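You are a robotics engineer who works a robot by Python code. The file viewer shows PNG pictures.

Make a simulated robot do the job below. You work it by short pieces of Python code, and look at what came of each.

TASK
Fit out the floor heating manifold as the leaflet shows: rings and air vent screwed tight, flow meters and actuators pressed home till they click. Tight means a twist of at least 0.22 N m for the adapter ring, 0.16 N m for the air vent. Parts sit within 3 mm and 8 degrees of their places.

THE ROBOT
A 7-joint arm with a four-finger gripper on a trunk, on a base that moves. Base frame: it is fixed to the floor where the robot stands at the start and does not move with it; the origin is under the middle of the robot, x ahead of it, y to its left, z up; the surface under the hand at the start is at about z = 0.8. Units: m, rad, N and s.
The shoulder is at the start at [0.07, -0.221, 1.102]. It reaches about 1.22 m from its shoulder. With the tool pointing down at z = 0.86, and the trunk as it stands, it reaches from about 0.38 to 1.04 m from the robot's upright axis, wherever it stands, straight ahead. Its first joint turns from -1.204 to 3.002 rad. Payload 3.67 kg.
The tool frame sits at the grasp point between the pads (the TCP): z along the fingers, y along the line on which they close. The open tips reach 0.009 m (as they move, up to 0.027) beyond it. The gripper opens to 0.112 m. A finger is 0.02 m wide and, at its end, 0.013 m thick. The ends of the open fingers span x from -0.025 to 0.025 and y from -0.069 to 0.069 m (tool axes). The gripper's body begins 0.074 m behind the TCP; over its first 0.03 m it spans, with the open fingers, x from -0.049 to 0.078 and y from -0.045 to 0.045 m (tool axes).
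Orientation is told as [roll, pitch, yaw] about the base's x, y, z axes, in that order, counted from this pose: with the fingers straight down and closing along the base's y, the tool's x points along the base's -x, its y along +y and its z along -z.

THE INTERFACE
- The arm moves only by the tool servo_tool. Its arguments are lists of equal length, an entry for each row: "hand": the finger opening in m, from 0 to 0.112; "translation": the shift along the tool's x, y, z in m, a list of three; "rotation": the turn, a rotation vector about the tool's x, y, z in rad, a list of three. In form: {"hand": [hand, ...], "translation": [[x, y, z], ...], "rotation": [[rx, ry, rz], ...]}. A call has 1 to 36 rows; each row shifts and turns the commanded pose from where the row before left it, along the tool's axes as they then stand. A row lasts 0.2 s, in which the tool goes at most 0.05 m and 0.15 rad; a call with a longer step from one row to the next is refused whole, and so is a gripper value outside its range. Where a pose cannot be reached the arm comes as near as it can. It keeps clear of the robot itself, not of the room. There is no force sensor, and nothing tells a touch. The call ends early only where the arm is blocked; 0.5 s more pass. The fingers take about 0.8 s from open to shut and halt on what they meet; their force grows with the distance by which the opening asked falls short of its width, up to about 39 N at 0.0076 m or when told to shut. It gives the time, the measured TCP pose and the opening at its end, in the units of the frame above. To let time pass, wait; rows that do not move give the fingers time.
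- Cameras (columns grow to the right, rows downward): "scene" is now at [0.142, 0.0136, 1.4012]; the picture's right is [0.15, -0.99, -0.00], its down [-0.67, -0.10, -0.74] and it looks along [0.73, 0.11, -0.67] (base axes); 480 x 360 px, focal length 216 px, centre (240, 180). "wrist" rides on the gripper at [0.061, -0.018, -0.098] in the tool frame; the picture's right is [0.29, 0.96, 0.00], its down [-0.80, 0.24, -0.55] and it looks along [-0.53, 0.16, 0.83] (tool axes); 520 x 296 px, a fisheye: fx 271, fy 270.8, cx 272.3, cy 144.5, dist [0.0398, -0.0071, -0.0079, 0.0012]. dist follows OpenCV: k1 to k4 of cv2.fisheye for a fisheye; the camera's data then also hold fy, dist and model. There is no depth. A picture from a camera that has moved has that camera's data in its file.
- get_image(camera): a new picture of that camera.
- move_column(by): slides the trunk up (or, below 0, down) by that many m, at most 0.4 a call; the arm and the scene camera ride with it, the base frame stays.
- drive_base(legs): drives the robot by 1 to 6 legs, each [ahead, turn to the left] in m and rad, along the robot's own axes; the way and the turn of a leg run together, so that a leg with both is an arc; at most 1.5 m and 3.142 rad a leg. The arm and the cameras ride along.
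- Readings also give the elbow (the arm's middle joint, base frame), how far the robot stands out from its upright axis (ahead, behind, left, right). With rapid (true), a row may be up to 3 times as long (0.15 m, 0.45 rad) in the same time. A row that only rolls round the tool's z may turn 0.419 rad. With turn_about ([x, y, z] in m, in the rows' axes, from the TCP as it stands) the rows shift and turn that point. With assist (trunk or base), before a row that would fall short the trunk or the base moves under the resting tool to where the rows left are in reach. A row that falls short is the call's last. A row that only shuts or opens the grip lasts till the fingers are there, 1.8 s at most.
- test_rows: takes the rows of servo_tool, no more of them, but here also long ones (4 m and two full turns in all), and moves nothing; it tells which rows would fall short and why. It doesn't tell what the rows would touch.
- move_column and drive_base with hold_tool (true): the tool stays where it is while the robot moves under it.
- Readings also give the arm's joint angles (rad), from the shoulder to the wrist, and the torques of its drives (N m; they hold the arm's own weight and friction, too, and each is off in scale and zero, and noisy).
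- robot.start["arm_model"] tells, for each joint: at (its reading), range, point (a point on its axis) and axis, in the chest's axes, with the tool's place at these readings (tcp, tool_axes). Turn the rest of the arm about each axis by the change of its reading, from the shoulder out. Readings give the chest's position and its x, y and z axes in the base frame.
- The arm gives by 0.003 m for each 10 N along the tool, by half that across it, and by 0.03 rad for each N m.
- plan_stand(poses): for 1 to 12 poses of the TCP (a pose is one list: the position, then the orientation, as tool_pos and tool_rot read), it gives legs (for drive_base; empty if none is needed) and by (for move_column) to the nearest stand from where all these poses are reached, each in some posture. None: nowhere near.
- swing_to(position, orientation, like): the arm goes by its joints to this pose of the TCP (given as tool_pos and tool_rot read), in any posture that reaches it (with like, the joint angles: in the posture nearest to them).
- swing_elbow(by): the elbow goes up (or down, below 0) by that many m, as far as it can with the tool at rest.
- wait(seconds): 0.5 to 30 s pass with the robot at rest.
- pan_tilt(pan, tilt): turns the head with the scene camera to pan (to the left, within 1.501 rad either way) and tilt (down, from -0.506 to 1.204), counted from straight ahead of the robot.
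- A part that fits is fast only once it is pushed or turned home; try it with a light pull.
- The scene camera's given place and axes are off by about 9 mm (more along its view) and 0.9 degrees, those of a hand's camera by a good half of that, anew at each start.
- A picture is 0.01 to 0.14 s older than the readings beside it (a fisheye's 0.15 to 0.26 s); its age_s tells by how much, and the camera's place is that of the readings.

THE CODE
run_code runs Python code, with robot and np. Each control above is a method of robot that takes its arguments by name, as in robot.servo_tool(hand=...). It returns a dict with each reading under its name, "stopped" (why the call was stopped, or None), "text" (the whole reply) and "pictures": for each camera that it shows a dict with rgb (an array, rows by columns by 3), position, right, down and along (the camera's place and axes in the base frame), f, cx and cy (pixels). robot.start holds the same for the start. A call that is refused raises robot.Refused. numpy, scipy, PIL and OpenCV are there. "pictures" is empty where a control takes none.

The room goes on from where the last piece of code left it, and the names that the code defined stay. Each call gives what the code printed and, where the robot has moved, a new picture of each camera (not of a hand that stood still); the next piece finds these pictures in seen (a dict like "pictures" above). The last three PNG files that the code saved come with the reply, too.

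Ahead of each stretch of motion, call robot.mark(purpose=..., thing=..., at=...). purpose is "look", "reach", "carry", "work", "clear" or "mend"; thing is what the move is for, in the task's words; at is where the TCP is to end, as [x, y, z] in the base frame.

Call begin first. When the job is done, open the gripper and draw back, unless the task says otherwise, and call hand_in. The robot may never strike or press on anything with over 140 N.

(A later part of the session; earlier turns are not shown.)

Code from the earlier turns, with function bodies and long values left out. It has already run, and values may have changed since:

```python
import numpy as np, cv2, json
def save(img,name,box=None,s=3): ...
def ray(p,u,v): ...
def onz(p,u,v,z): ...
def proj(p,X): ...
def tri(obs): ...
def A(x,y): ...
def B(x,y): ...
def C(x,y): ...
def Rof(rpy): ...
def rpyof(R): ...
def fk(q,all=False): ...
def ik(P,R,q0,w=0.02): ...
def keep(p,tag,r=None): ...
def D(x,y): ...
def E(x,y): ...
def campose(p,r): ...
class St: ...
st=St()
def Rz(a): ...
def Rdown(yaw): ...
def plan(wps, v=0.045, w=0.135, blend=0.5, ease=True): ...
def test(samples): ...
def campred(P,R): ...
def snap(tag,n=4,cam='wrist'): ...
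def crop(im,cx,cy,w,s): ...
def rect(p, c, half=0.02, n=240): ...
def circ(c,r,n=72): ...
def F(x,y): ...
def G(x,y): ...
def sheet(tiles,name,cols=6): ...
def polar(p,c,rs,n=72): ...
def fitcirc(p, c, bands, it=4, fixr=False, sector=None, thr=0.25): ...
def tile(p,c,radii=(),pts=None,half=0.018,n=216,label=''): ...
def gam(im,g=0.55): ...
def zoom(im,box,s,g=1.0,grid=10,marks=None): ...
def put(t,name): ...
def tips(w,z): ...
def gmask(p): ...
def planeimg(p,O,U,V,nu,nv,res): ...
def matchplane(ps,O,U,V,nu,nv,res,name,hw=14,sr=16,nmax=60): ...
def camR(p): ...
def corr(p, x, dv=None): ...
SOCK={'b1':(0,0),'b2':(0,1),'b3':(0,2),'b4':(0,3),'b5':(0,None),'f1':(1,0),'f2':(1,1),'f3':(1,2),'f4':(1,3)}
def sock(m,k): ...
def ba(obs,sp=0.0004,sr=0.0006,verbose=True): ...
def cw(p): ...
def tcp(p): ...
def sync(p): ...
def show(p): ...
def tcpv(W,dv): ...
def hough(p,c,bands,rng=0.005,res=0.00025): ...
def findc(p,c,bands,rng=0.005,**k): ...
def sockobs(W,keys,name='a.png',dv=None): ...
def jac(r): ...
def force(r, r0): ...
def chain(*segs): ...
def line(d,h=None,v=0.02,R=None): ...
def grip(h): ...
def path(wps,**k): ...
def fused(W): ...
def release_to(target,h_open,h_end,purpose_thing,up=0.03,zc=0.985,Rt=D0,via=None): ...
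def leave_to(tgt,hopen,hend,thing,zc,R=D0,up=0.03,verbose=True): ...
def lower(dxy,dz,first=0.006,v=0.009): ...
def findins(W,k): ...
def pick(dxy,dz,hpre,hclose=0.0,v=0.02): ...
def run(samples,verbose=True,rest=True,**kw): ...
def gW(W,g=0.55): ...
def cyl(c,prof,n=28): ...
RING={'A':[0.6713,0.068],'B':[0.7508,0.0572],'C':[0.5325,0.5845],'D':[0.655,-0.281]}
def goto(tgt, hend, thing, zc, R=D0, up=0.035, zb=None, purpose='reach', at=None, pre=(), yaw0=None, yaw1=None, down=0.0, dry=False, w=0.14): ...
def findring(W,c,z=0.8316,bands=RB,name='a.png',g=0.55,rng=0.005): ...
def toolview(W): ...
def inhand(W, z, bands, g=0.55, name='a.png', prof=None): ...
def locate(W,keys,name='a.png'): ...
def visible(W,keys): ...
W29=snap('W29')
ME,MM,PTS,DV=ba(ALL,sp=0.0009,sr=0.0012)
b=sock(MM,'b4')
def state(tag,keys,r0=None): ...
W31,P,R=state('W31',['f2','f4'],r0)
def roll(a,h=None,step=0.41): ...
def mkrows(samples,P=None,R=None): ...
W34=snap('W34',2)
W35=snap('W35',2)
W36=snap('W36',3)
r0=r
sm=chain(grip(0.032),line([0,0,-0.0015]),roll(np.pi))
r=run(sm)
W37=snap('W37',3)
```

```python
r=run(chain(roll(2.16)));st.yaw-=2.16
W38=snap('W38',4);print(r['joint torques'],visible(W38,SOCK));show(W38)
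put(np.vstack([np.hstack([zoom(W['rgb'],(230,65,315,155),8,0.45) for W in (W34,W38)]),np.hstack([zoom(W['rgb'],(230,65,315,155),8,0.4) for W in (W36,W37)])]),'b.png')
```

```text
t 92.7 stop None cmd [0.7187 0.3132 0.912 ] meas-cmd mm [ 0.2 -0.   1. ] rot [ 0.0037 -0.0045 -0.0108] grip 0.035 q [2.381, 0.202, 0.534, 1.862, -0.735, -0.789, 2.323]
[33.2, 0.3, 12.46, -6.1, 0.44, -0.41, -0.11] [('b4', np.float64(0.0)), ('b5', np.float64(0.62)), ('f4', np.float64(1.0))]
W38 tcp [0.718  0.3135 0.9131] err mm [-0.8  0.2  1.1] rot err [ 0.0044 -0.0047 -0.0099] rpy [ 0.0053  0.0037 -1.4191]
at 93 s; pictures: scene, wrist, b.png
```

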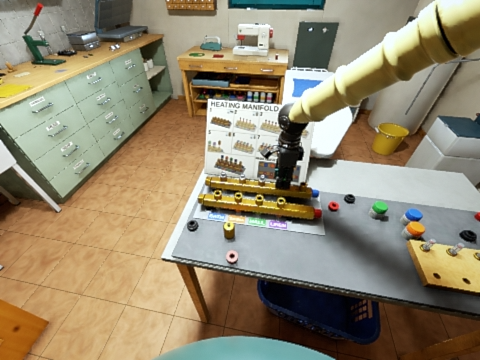

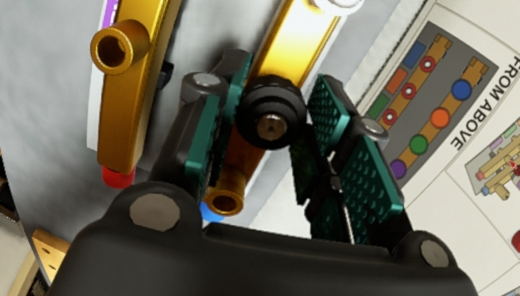

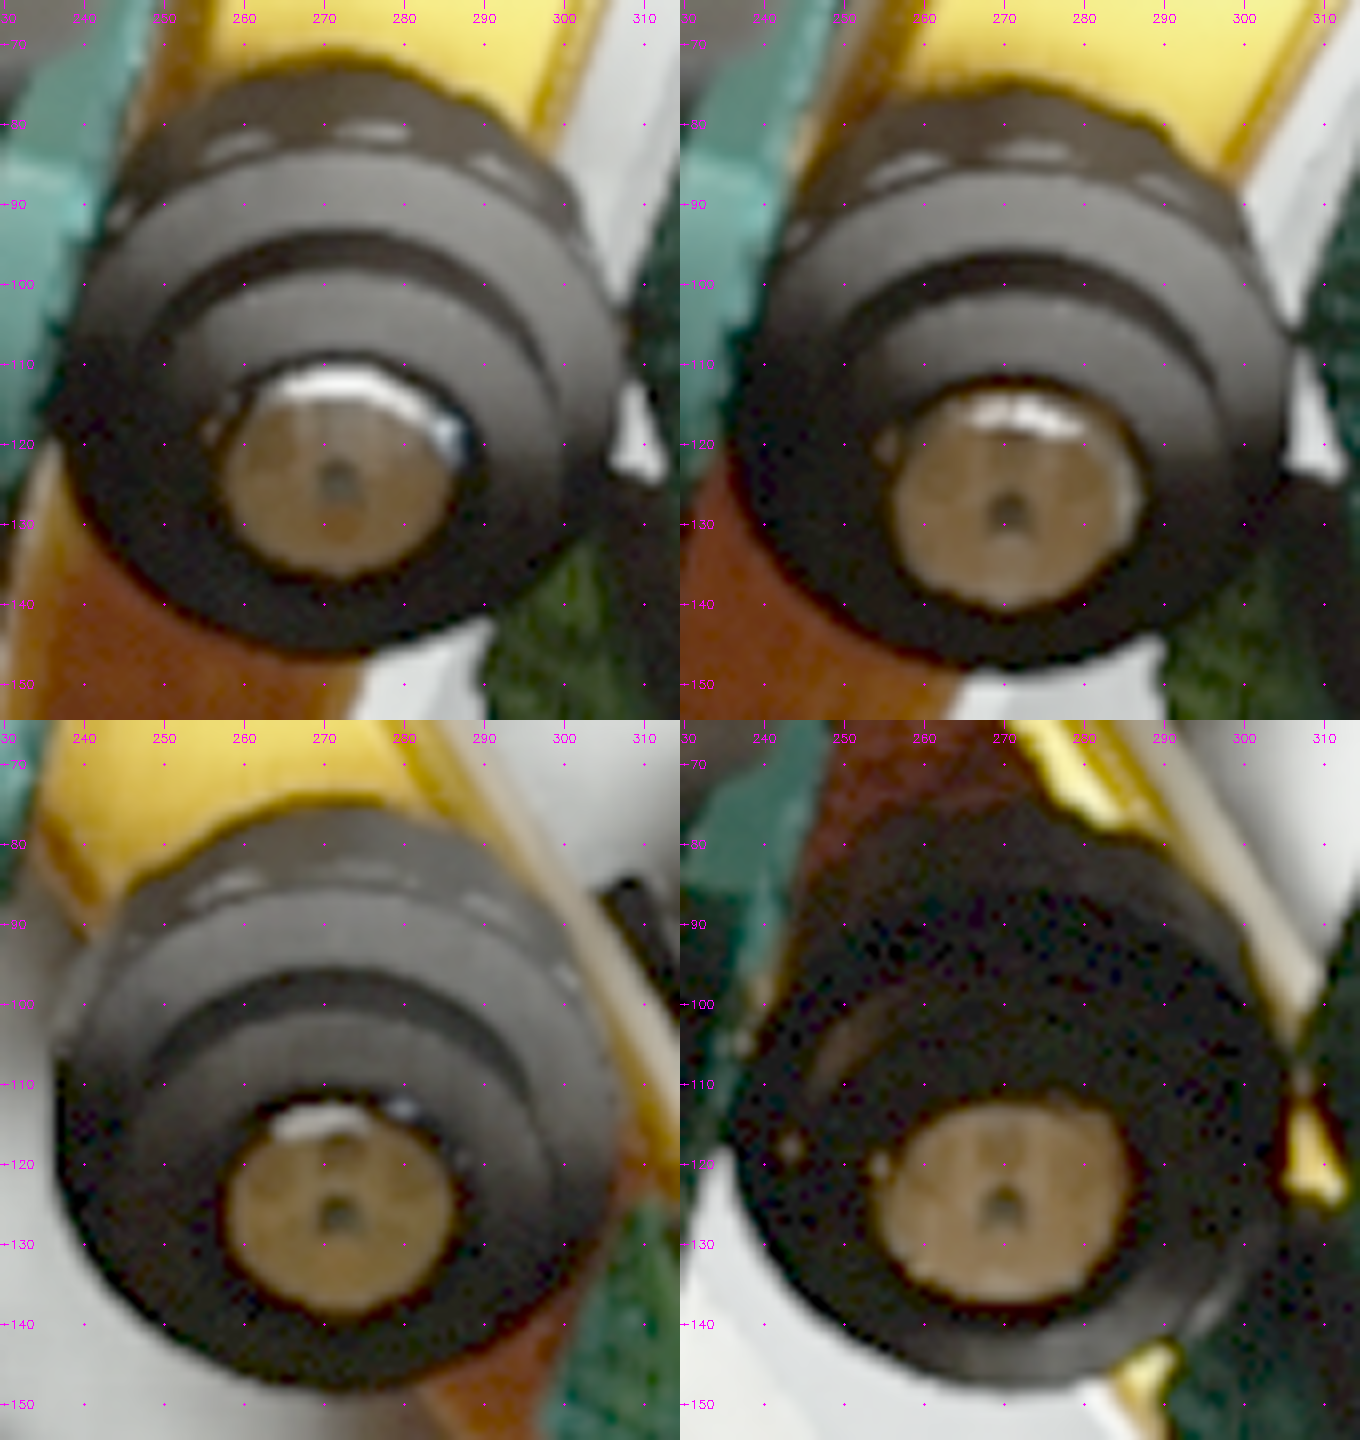

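```python
for W,keys in ((W31,['f2','f4']),(W36,['f3']),(W37,['f1','f2','f3','f4']),(W38,['f4','b5']),(W34,['f4','b5'])):
    print(W['tag']);P,R,O=locate(W,keys,None);print('   b in tool',R.T@(b-P))
r0=st.r
r=run(chain(line([0,0,0.004])))
W39,P,R=state('W39',['f4','b5'],r0)
put(np.hstack([zoom(W['rgb'],(230,60,315,155),8,0.45) for W in (W38,W39)]),'b.png')
```

```text
W31
f2 [-0.7788  1.5333  0.    ] [0.0081 0.013 ]
f4 [-0.7512  1.9464  0.    ] [0.0081 0.0129]
dv [ 1.1399 -1.7427  0.2628 -0.2298  0.1541  0.2482] res [-0.04 -0.01  0.11  0.06] TCP [0.7175 0.312  0.9169] rpy [0.0041 0.0031 3.1373]
   b in tool [ 0.0012 -0.0002  0.0247]
W36
f3 [-1.5043  2.5797  0.    ] [0.0083 0.0131]
dv [ 0.8301 -2.3993 -0.6252 -0.2767 -0.1458  0.2554] res [0.08 0.04] TCP [0.7191 0.3126 0.9144] rpy [-0.0013  0.0054 -2.3924]
   b in tool [-0.0007  0.0002  0.0222]
W37
f1 [1.0878 2.6693 0.    ] [0.0079 0.0132]
f2 [0.5166 2.5279 0.    ] [0.0081 0.0133]
f3 [0.0219 1.9465 0.    ] [0.0083 0.0132]
f4 [-0.4969  1.1491  0.    ] [0.0087 0.013 ]
dv [-0.3129 -0.42   -1.5203  0.7386  0.0488  2.773 ] res [ 0.58 -0.01  0.32 -0.1   0.02 -0.06 -0.48  0.18] TCP [0.7176 0.3114 0.9128] rpy [-0.0022  0.0026  0.7476]
   b in tool [-0.0013 -0.0002  0.0206]
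W38
f4 [-0.6285  1.5184  0.    ] [0.0085 0.013 ]
b5 [-1.6858  0.2904  0.    ] [0.0082 0.0128]
dv [ 1.1449 -0.8972  0.4253  0.6688  1.0199  2.3617] res [-0.61  0.43  0.76 -0.58] TCP [0.7192 0.3127 0.9134] rpy [ 0.0044  0.0045 -1.4167]
   b in tool [-0.0006 -0.0006  0.0212]
W34
f4 [-1.5117  1.3686  0.    ] [0.0084 0.0131]
b5 [-2.0416  0.0069  0.    ] [0.0081 0.0129]
dv [ 1.6773 -1.0473 -0.164   0.5443  0.7786  1.9429] res [-0.42  0.46  0.54 -0.56] TCP [0.7194 0.3114 0.9149] rpy [ 0.0044  0.     -1.5763]
   b in tool [ 0.0007 -0.0007  0.0227]
t 93.4 stop None cmd [0.7187 0.3132 0.916 ] meas-cmd mm [ 0.2 -0.  -2.9] rot [ 0.0057 -0.0042 -0.0108] grip 0.035 q [2.382, 0.204, 0.534, 1.864, -0.733, -0.787, 2.32]
W39 TCP [0.7185 0.3132 0.9129] b-P mm [  0.3  -1.1 -20.7] z-cmd mm -3.1 tq [37.42, 4.93, 13.57, -8.31, 0.12, -0.98, -0.16] [ 0.1 -3.8  8.2]
at 93 s; pictures: scene, wrist, b.png
```

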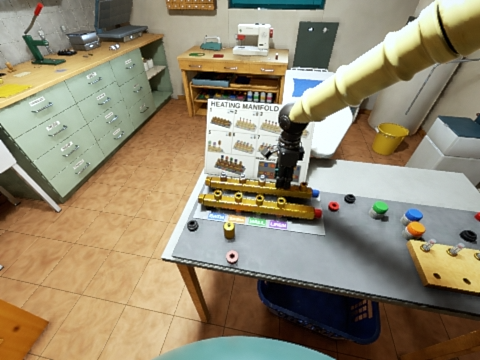

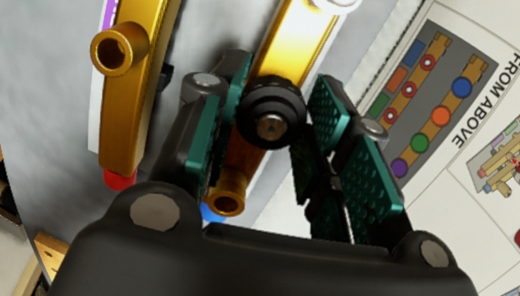

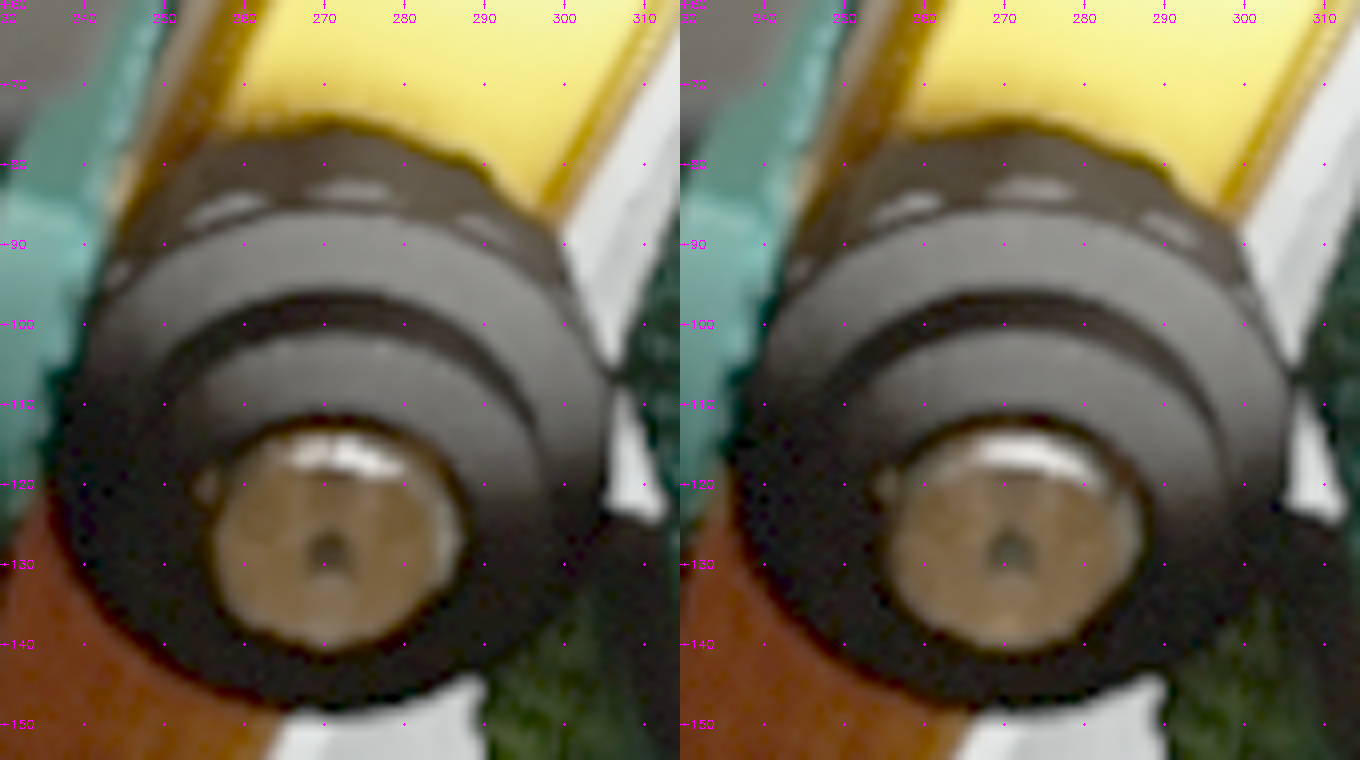

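```python
sm=chain(grip(0.046),line([0,0,-0.003]),roll(-5.3),grip(0.032),line([0,0,-0.0015]),roll(2.7));test(sm)
r=run(sm);st.yaw+=5.3-2.7
W40=snap('W40',4);print(st.yaw,r['joint torques'],visible(W40,SOCK));show(W40)
put(np.hstack([zoom(W['rgb'],(230,60,315,155),8,0.4) for W in (W39,W40)]),'b.png')
```

```text
24 every row is in reach
t 99.6 stop None cmd [0.7187 0.3132 0.9115] meas-cmd mm [-0.8 -0.8  1.5] rot [ 0.0026 -0.0043 -0.0058] grip 0.0339 q [2.114, 0.482, 0.941, 1.861, -1.176, -1.124, 0.003]
1.1907963267948962 [34.7, -6.57, 22.72, -5.18, 0.32, 0.63, -0.27] [('b2', np.float64(0.0)), ('b3', np.float64(0.81)), ('b4', np.float64(0.0)), ('f1', np.float64(0.0)), ('f2', np.float64(0.0)), ('f3', np.float64(0.62)), ('f4', np.float64(1.0))]
W40 tcp [0.7171 0.3125 0.9128] err mm [-1.6 -0.8  1.3] rot err [ 0.0028 -0.0036 -0.0076] rpy [-0.0022 -0.004   1.1832]
at 100 s; pictures: scene, wrist, b.png
```

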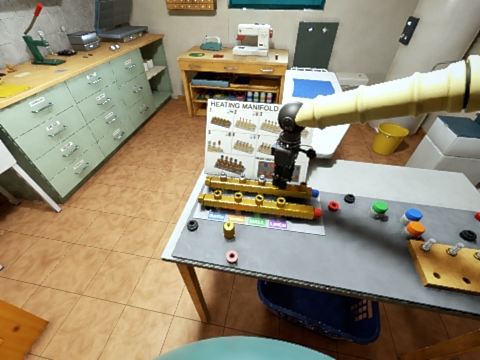

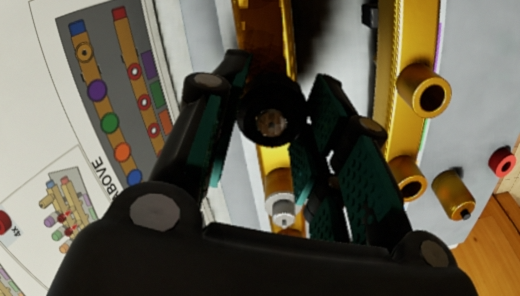

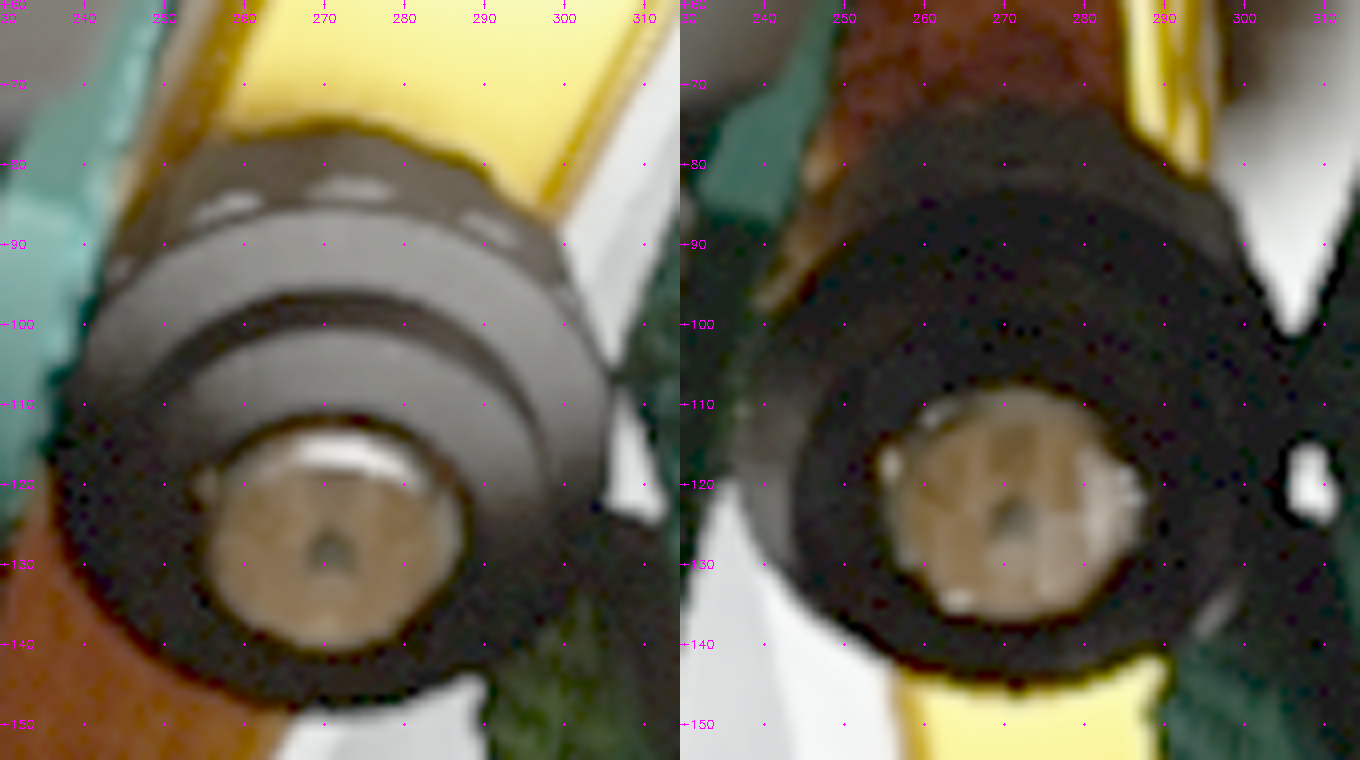

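```python
sm=chain(line([0,0,-0.0005],0.0289),roll(2.65))
r=run(sm);st.yaw-=2.65
W41=snap('W41',4);print(st.yaw,r['joint torques'],visible(W41,SOCK));show(W41)
P,R,O=locate(W41,['f4','b5'],None);print('   b in tool',R.T@(b-P))
put(np.hstack([zoom(W['rgb'],(230,60,315,155),8,0.4) for W in (W38,W41)]),'b.png')
```

```text
t 102.0 stop None cmd [0.7187 0.3132 0.911 ] meas-cmd mm [ 0.7 -2.7  1.1] rot [ 0.0021 -0.0008 -0.0058] grip 0.0339 q [2.375, 0.209, 0.541, 1.859, -0.744, -0.801, 2.374]
-1.4592036732051037 [31.98, 0.66, 14.59, -7.11, 0.7, -0.14, -0.21] [('b4', np.float64(0.0)), ('b5', np.float64(0.88)), ('f4', np.float64(1.0))]
W41 tcp [0.7172 0.3124 0.9116] err mm [-1.5 -0.9  0.6] rot err [ 0.0011  0.0006 -0.0054] rpy [-0.0004  0.0011 -1.4646]
f4 [-1.3729  0.6609  0.    ] [0.0085 0.013 ]
b5 [-1.7653  0.535   0.    ] [0.0081 0.0128]
dv [ 1.5632 -0.4261  0.2818  0.1003  0.111   0.5772] res [-0.12  0.09  0.18 -0.1 ] TCP [0.7188 0.3119 0.9119] rpy [-0.0005  0.0012 -1.464 ]
   b in tool [0.0001 0.     0.0197]
at 102 s; pictures: scene, wrist, b.png
```

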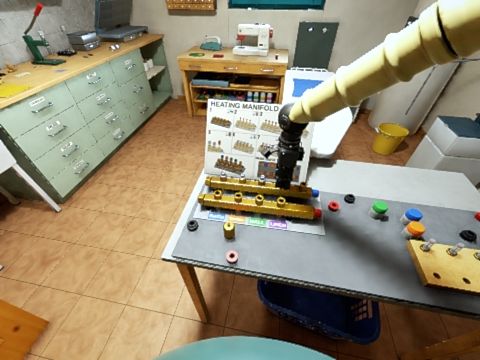

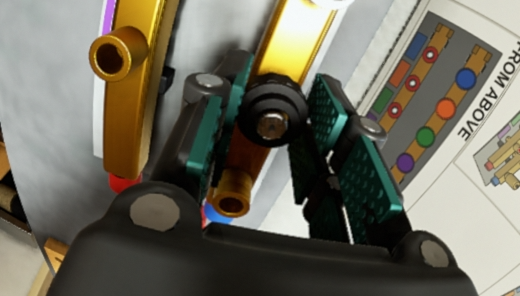

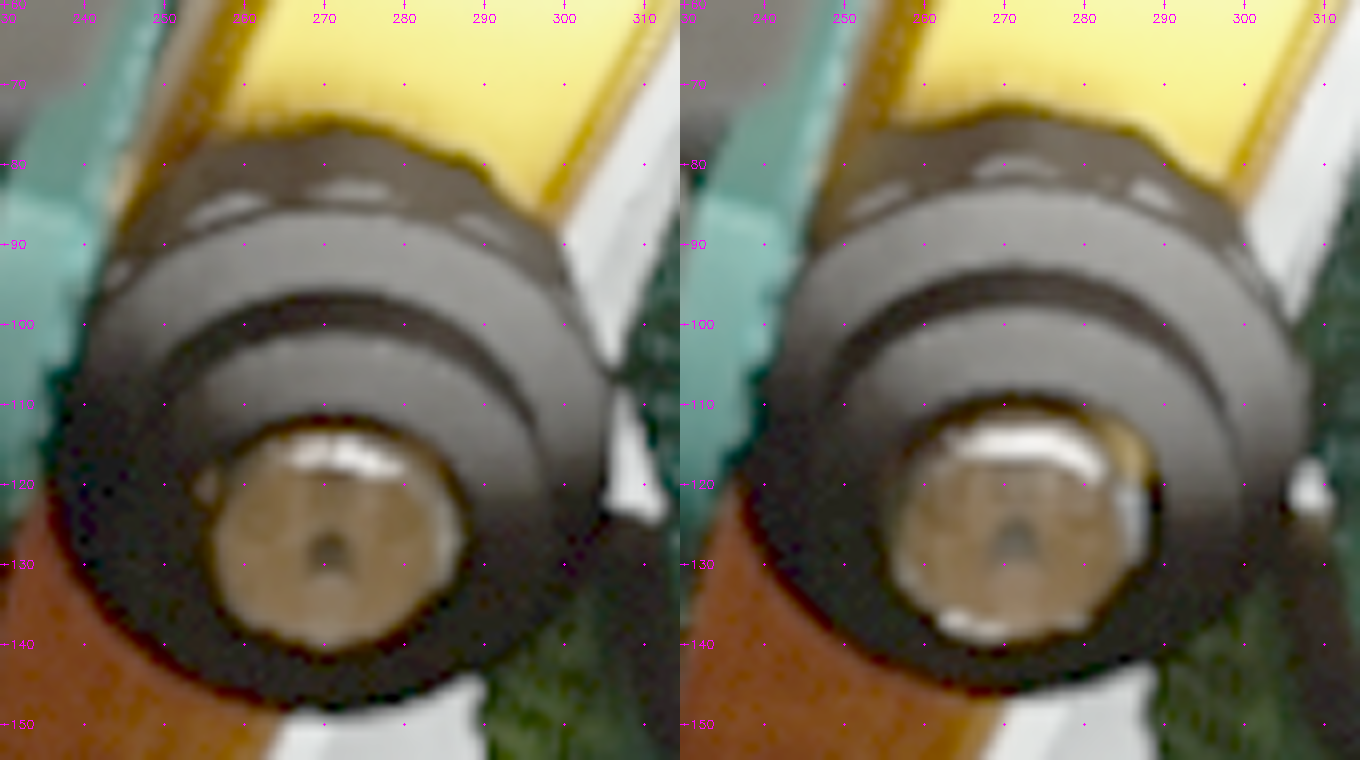

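```python
sm=chain(grip(0.046),roll(-5.5),grip(0.0305),line([0,0,-0.0005]),roll(2.75))
r=run(sm);st.yaw+=5.5-2.75
W42=snap('W42',4);print(st.yaw,r['joint torques'],visible(W42,SOCK));show(W42)
put(np.hstack([zoom(W['rgb'],(230,60,315,155),8,0.4) for W in (W40,W42)]),'b.png')
```

```text
t 108.2 stop None cmd [0.7187 0.3132 0.9105] meas-cmd mm [ 0.1 -1.1  1.5] rot [-0.001   0.0003 -0.0058] grip 0.0348 q [2.091, 0.494, 0.965, 1.859, -1.197, -1.145, -0.087]
1.2907963267948963 [34.31, -4.13, 21.78, -3.56, 0.64, 0.12, -0.01] [('b2', np.float64(0.0)), ('b3', np.float64(1.0)), ('b4', np.float64(0.0)), ('f1', np.float64(0.0)), ('f2', np.float64(0.0)), ('f3', np.float64(0.38)), ('f4', np.float64(1.0))]
W42 tcp [0.7181 0.313  0.9127] err mm [-0.7 -0.2  2.2] rot err [ 0.0023 -0.0012 -0.006 ] rpy [-0.0005 -0.0025  1.2848]
at 108 s; pictures: scene, wrist, b.png
```

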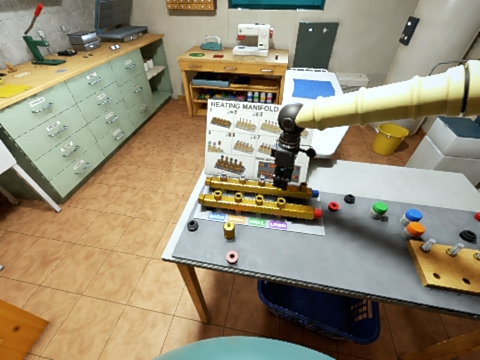

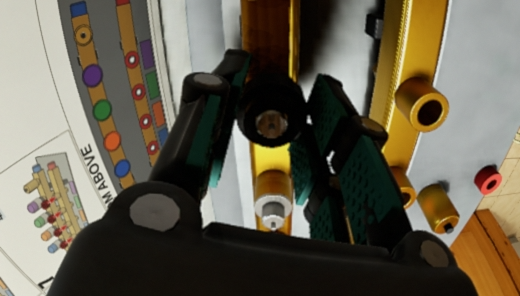

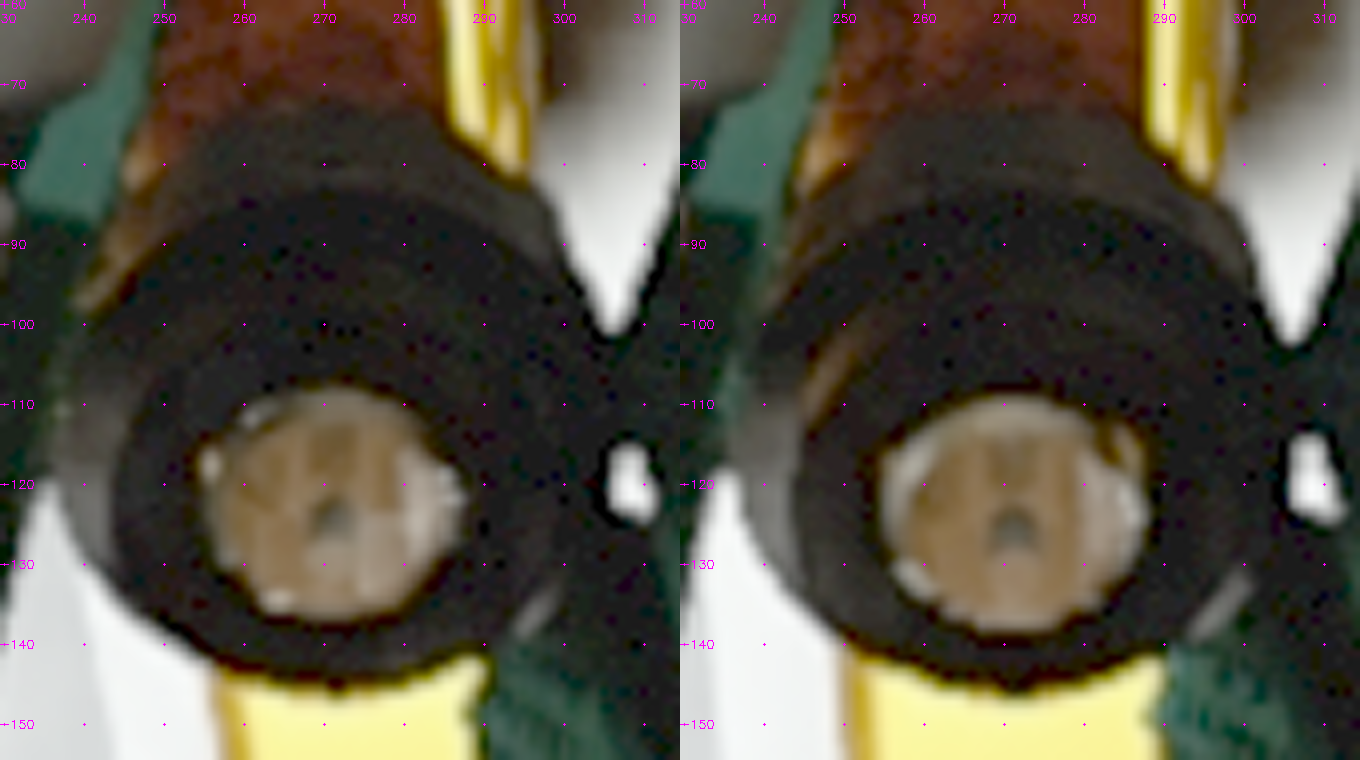

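```python
r=run(chain(roll(1.23)));st.yaw-=1.23
W43=snap('W43',4);print(st.yaw,r['joint torques'],visible(W43,SOCK));show(W43)
put(np.hstack([zoom(W['rgb'],(230,60,315,155),8,0.4) for W in (W42,W43)]),'b.png')
```

```text
t 109.3 stop None cmd [0.7187 0.3132 0.9105] meas-cmd mm [ 0.1 -1.2  0.5] rot [-0.002  -0.0001  0.0052] grip 0.0348 q [2.203, 0.41, 0.808, 1.861, -1.073, -1.018, 1.066]
0.06079632679489633 [35.9, -1.1, 20.42, -7.22, 0.34, 0.27, -0.05] [('b1', np.float64(1.0)), ('b2', np.float64(1.0)), ('b3', np.float64(0.38)), ('b4', np.float64(0.0)), ('b5', np.float64(0.69))]
W43 tcp [0.7184 0.3128 0.9106] err mm [-0.4 -0.4  0.1] rot err [-0.0019 -0.0013  0.0074] rpy [-0.0019 -0.0012  0.0682]
at 109 s; pictures: scene, wrist, b.png
```

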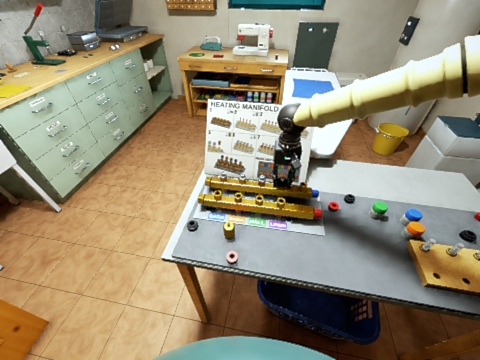

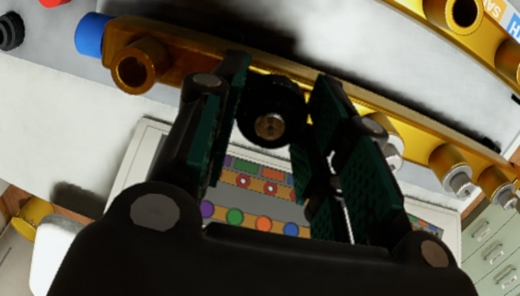

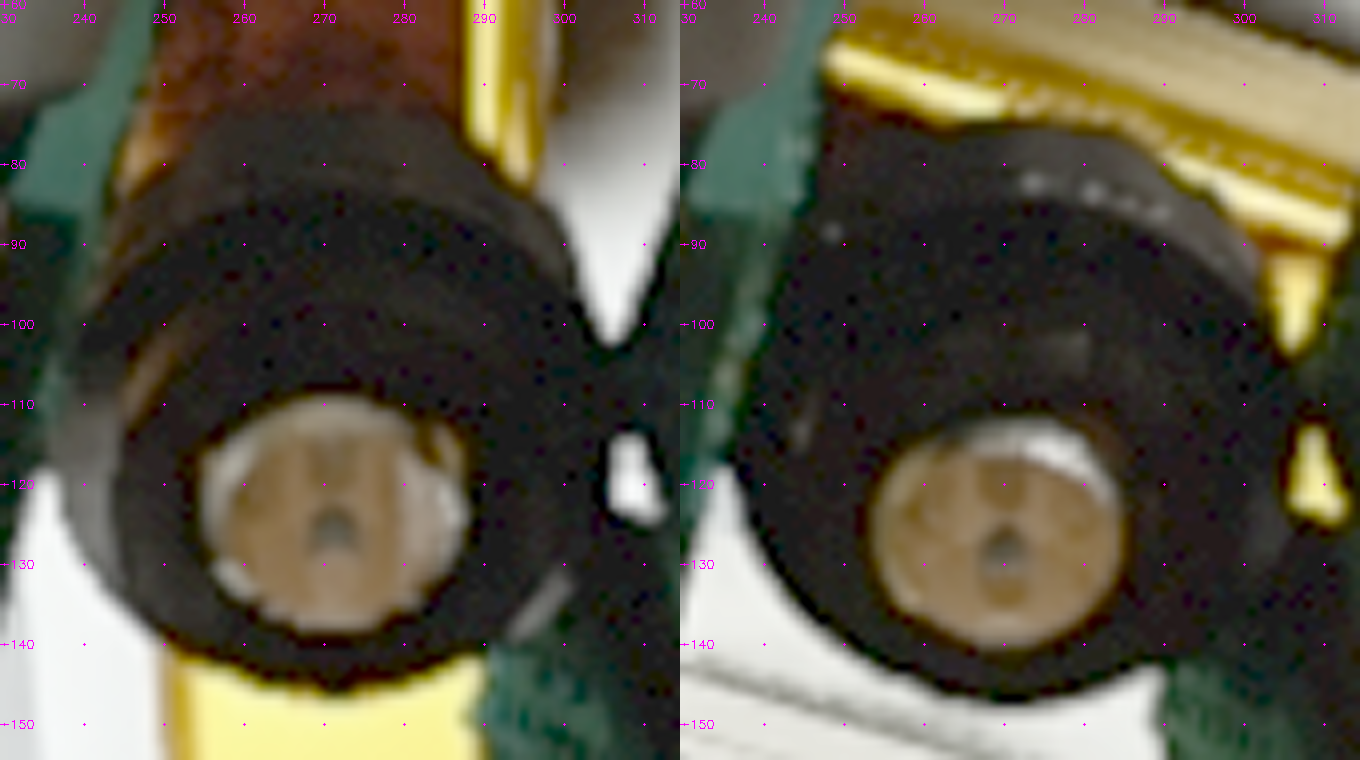

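```python
r=run(chain(roll(0.59,step=0.3)));st.yaw-=0.59
W44=snap('W44',4);print(st.yaw,r['joint torques'],visible(W44,SOCK));show(W44)
put(np.hstack([zoom(W['rgb'],(230,60,315,155),8,0.4) for W in (W43,W44)]),'b.png')
```

```text
t 110.2 stop None cmd [0.7187 0.3132 0.9105] meas-cmd mm [ 0.2 -1.3  0.5] rot [ 0.0009 -0.0005  0.0052] grip 0.034 q [2.265, 0.351, 0.717, 1.859, -0.977, -0.942, 1.597]
-0.5292036732051036 [35.87, -3.45, 19.55, -7.88, 0.69, 0.3, 0.21] [('b2', np.float64(1.0)), ('b3', np.float64(1.0)), ('b4', np.float64(0.0)), ('b5', np.float64(0.31))]
W44 tcp [0.718  0.3133 0.9104] err mm [-0.7  0.  -0.1] rot err [0.0013 0.0004 0.0066] rpy [ 0.0009  0.001  -0.5226]
at 110 s; pictures: scene, wrist, b.png
```

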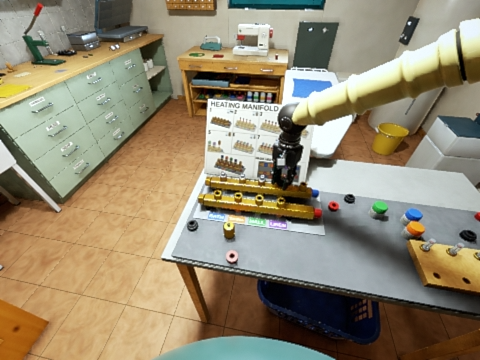

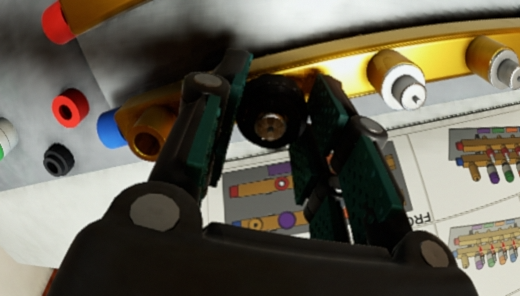

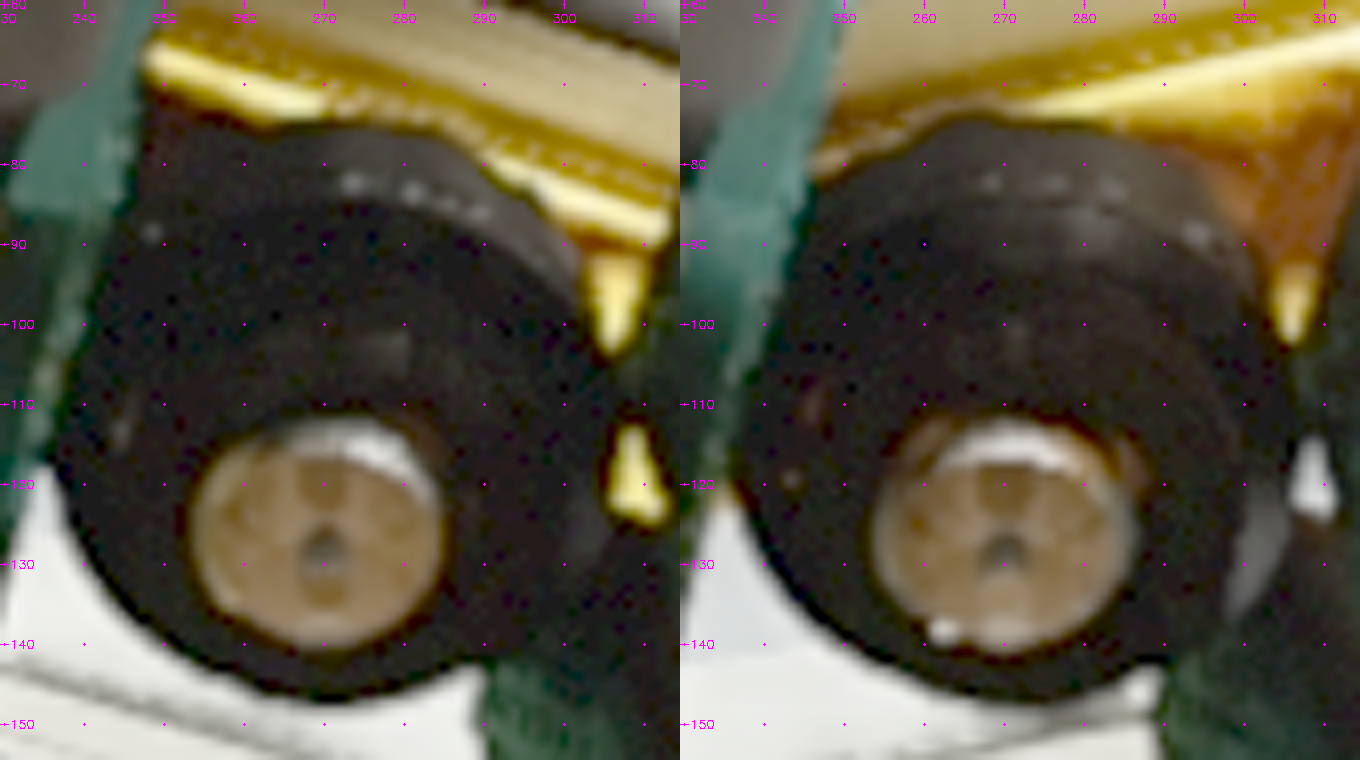

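```python
r=run(chain(grip(0.0274),roll(0.2,step=0.1)));st.yaw-=0.2
W45=snap('W45',4);print(st.yaw,r['joint torques'],visible(W45,SOCK));show(W45)
put(np.hstack([zoom(W['rgb'],(230,60,315,155),8,0.4) for W in (W44,W45)]),'b.png')
```

```text
t 111.4 stop None cmd [0.7187 0.3132 0.9105] meas-cmd mm [ 0.1 -1.2  0.5] rot [-0.0015  0.0013  0.0322] grip 0.0353 q [2.283, 0.33, 0.689, 1.859, -0.949, -0.92, 1.749]
-0.7292036732051037 [35.03, -1.59, 18.19, -7.71, 0.85, 1.4, 1.19] [('b2', np.float64(1.0)), ('b3', np.float64(1.0)), ('b4', np.float64(0.0)), ('b5', np.float64(0.12))]
W45 tcp [0.7173 0.3142 0.9117] err mm [-1.4  1.   1.2] rot err [-0.0009 -0.0003  0.0338] rpy [-0.0005 -0.0008 -0.6954]
at 111 s; pictures: scene, wrist, b.png
```

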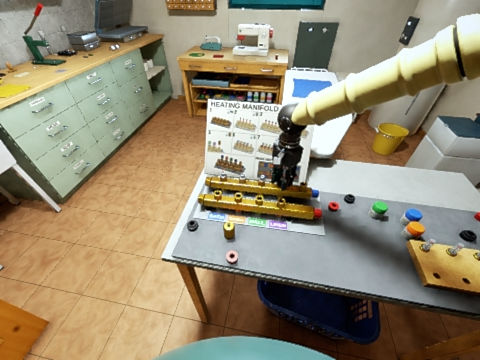

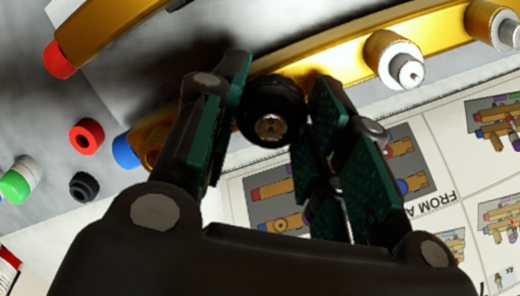

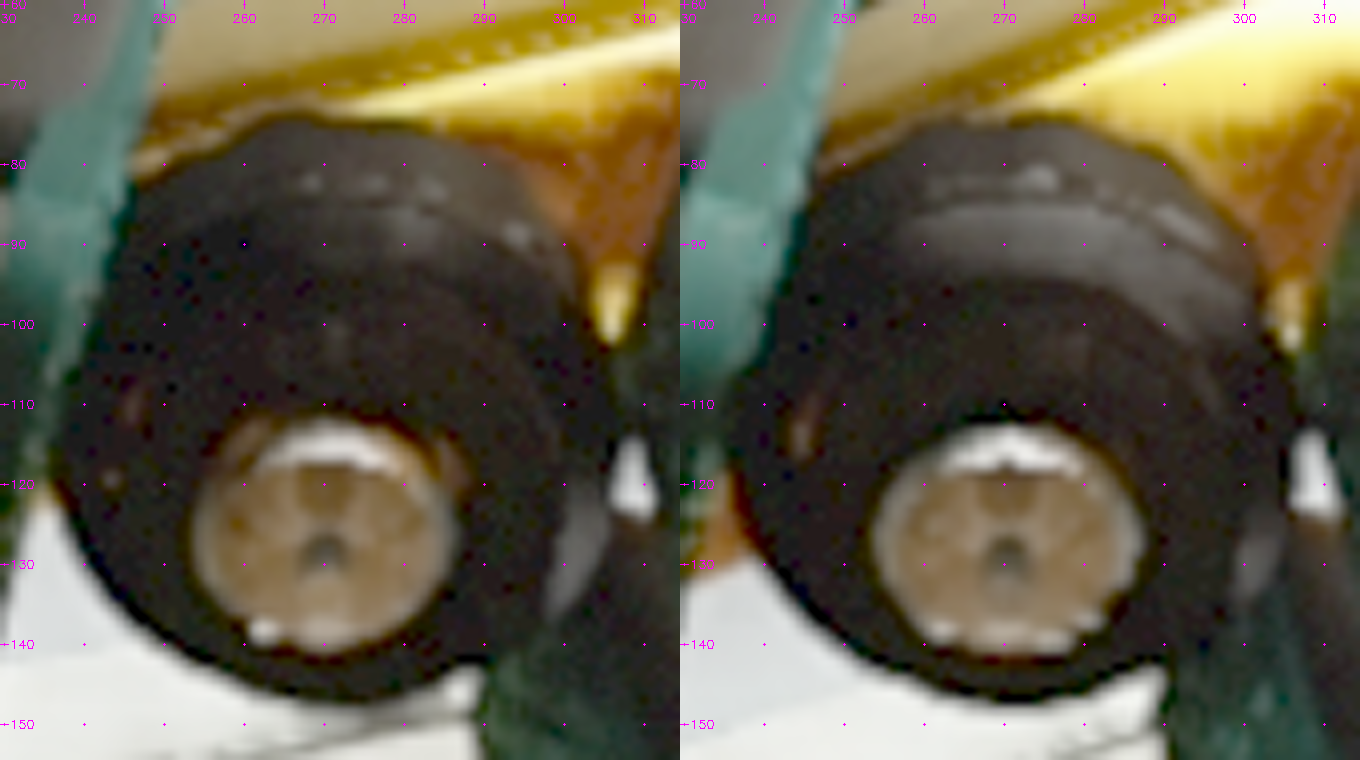

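```python
robot.mark(purpose="clear",thing="adapter ring",at=(st.P+[0,0,0.04]).tolist())
run(chain(grip(0.048)),rest=False,verbose=False)
Wx=snap('W46',3);put(zoom(Wx['rgb'],(230,60,315,155),8,0.4),'b.png')
RING['B']=[0.7515,0.058]
r=goto(RING['B']+[0.875],0.056,"adapter ring",0.965,up=0.04,zb=0.93,at=RING['B']+[0.8405],yaw1=1.2,down=0.015)
W47=snap('W47');RB=[(0.0085,0.0012,1),(0.0137,0.0012,0)];d=findring(W47,RING['B'],bands=RB);print(r['elbow'])
```

```text
t 116.1 stop None cmd [0.7515 0.058  0.875 ] meas-cmd mm [-0.3 -1.9  1.1] rot [-0.0022 -0.0002 -0.009 ] grip 0.056 q [2.155, 0.86, 0.773, 1.854, -1.286, -1.168, -0.356]
centre [0.7516 0.0585 0.8316] [0.0084 0.0136] TCP [0.7511 0.057  0.8755] d [ 0.0004  0.0015 -0.0439]
[0.4248, -0.2486, 1.2786]
at 116 s; pictures: scene, wrist, b.png, a.png
```

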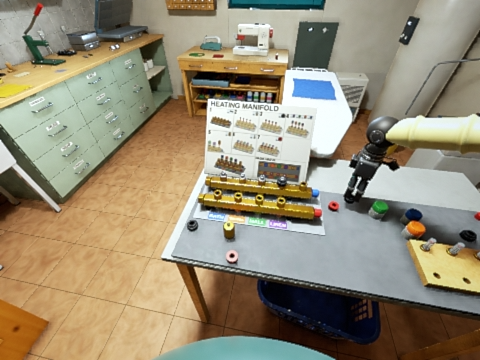

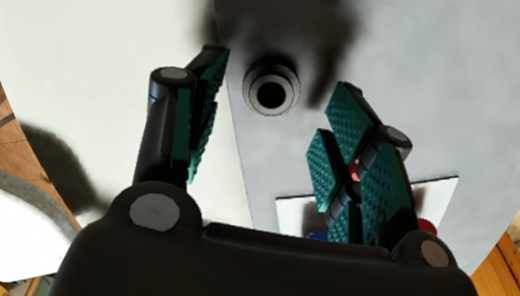

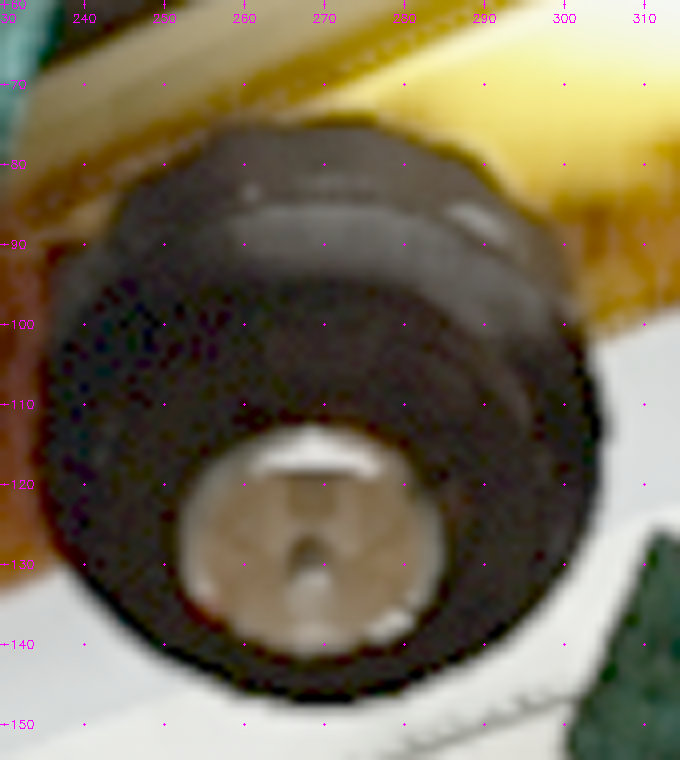

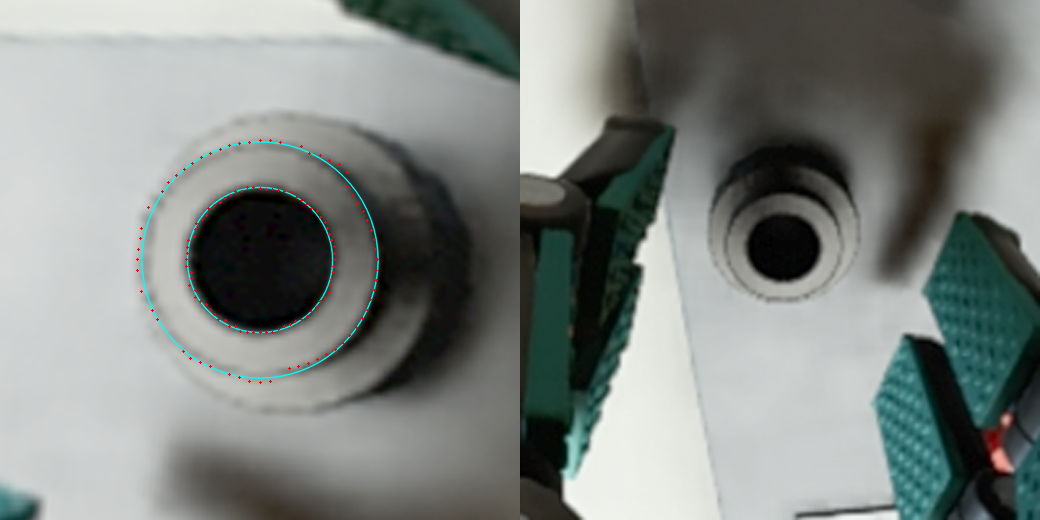

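```python
r=pick([0.0004,0.0014],-0.0348,0.052,0.0305);W48=snap('W48',2)
assert 0.033<r['grip_width']<0.037
b=sock(MM,'b3')
r=goto([b[0],b[1]+0.001,0.950],0.0305,"adapter ring",0.965,up=0.04,purpose="carry",at=[b[0],b[1],0.914],yaw1=np.pi)
W49=snap('W49');print(visible(W49,SOCK),r['joint torques'])
P,R,O=locate(W49,['f1','f3']);print('in tool',R.T@(b-P),'base',b-P)
put(np.hstack([zoom(W['rgb'],(230,55,315,155),7,0.4) for W in (W29,W49)]),'b.png')
```

```text
t 117.8 stop None cmd [0.7519 0.0594 0.8402] meas-cmd mm [-0.9 -1.7  0.9] rot [ 0.0004  0.0009 -0.009 ] grip 0.0338 q [2.11, 0.85, 0.761, 1.852, -1.318, -1.121, -0.34]
t 121.5 stop None cmd [0.7173 0.3831 0.95  ] meas-cmd mm [-1.4 -0.3  2.5] rot [ 0.003  -0.001  -0.0046] grip 0.0338 q [2.014, 0.429, 1.154, 1.792, -1.215, -1.279, -1.859]
[('b1', np.float64(1.0)), ('b2', np.float64(1.0)), ('b3', np.float64(0.12)), ('b4', np.float64(0.0)), ('b5', np.float64(1.0)), ('f1', np.float64(1.0)), ('f2', np.float64(0.31)), ('f3', np.float64(1.0)), ('f4', np.float64(0.0))] [36.88, -0.49, 23.91, -4.83, 0.2, 0.28, -0.26]
f1 [-1.2357  0.701   0.    ] [0.0081 0.0131]
f3 [0.181  0.8687 0.    ] [0.0081 0.013 ]
dv [ 0.775  -0.6896  0.4203 -1.0221 -0.0581 -0.9137] res [ 0.11 -0.51 -0.04  0.5 ] TCP [0.7163 0.3826 0.951 ] rpy [-0.0031  0.0024  3.1383]
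in tool [0.0009 0.0007 0.0588] base [ 0.001  -0.0005 -0.0588]
at 122 s; pictures: scene, wrist, a.png, b.png
```

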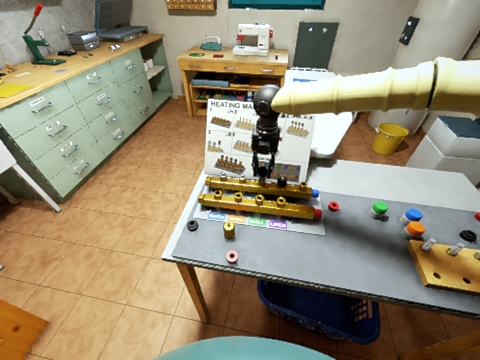

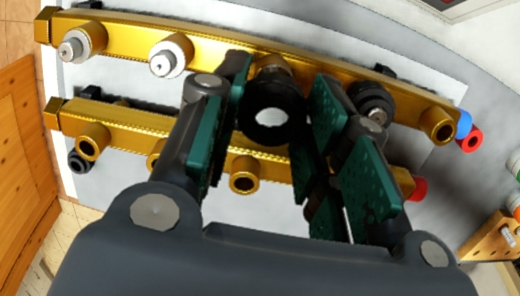

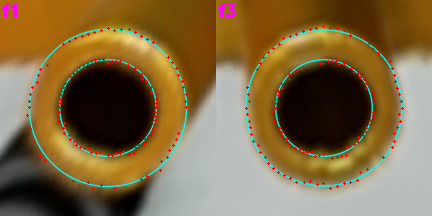

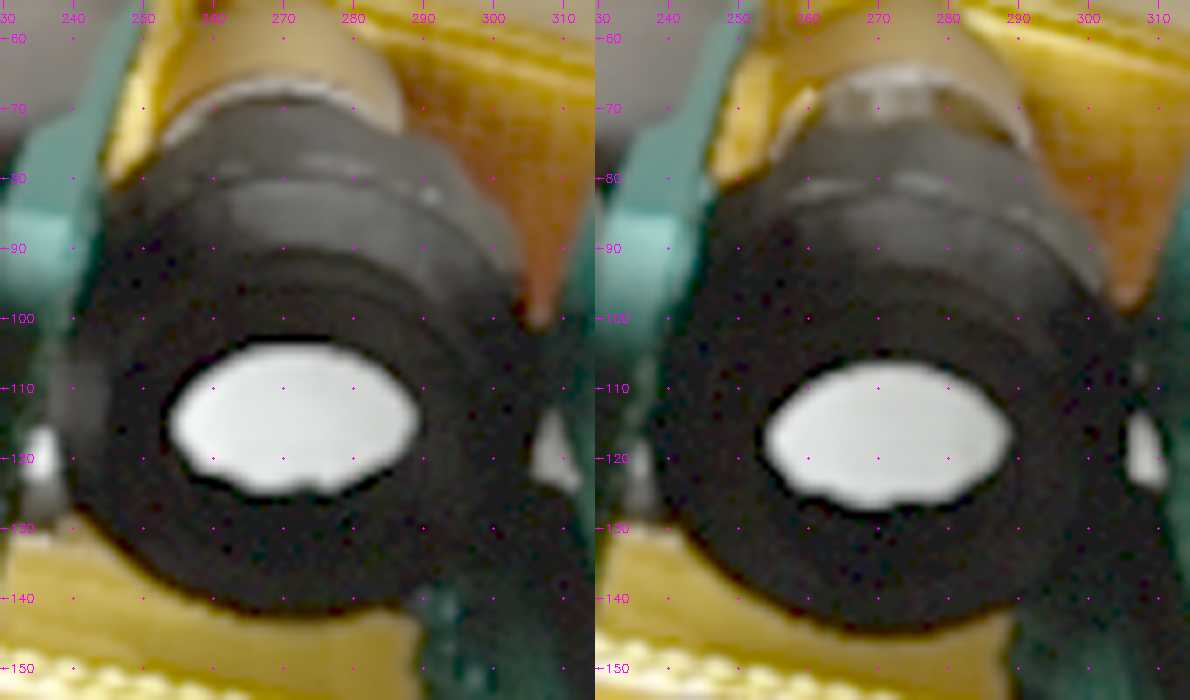

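```python
r0=st.r
r=lower([0.0015,0.0],-0.0365,v=0.008)
W50,P,R=state('W50',['f1','f3'],r0)
put(np.hstack([zoom(W['rgb'],(230,55,315,155),7,0.4) for W in (W31,W50)]),'b.png')
```

```text
t 123.0 stop None cmd [0.7188 0.3831 0.9135] meas-cmd mm [-0.6 -1.5  4.7] rot [ 0.001  -0.001  -0.0046] grip 0.0338 q [1.979, 0.421, 1.127, 1.794, -1.251, -1.243, -1.848]
W50 TCP [0.7178 0.3821 0.9171] b-P mm [ -0.6   0.  -24.8] z-cmd mm 3.6 tq [34.5, -2.27, 22.27, -5.09, 0.0, 1.2, -0.2] [ 2.4  3.1 -5. ]
at 123 s; pictures: scene, wrist, b.png
```

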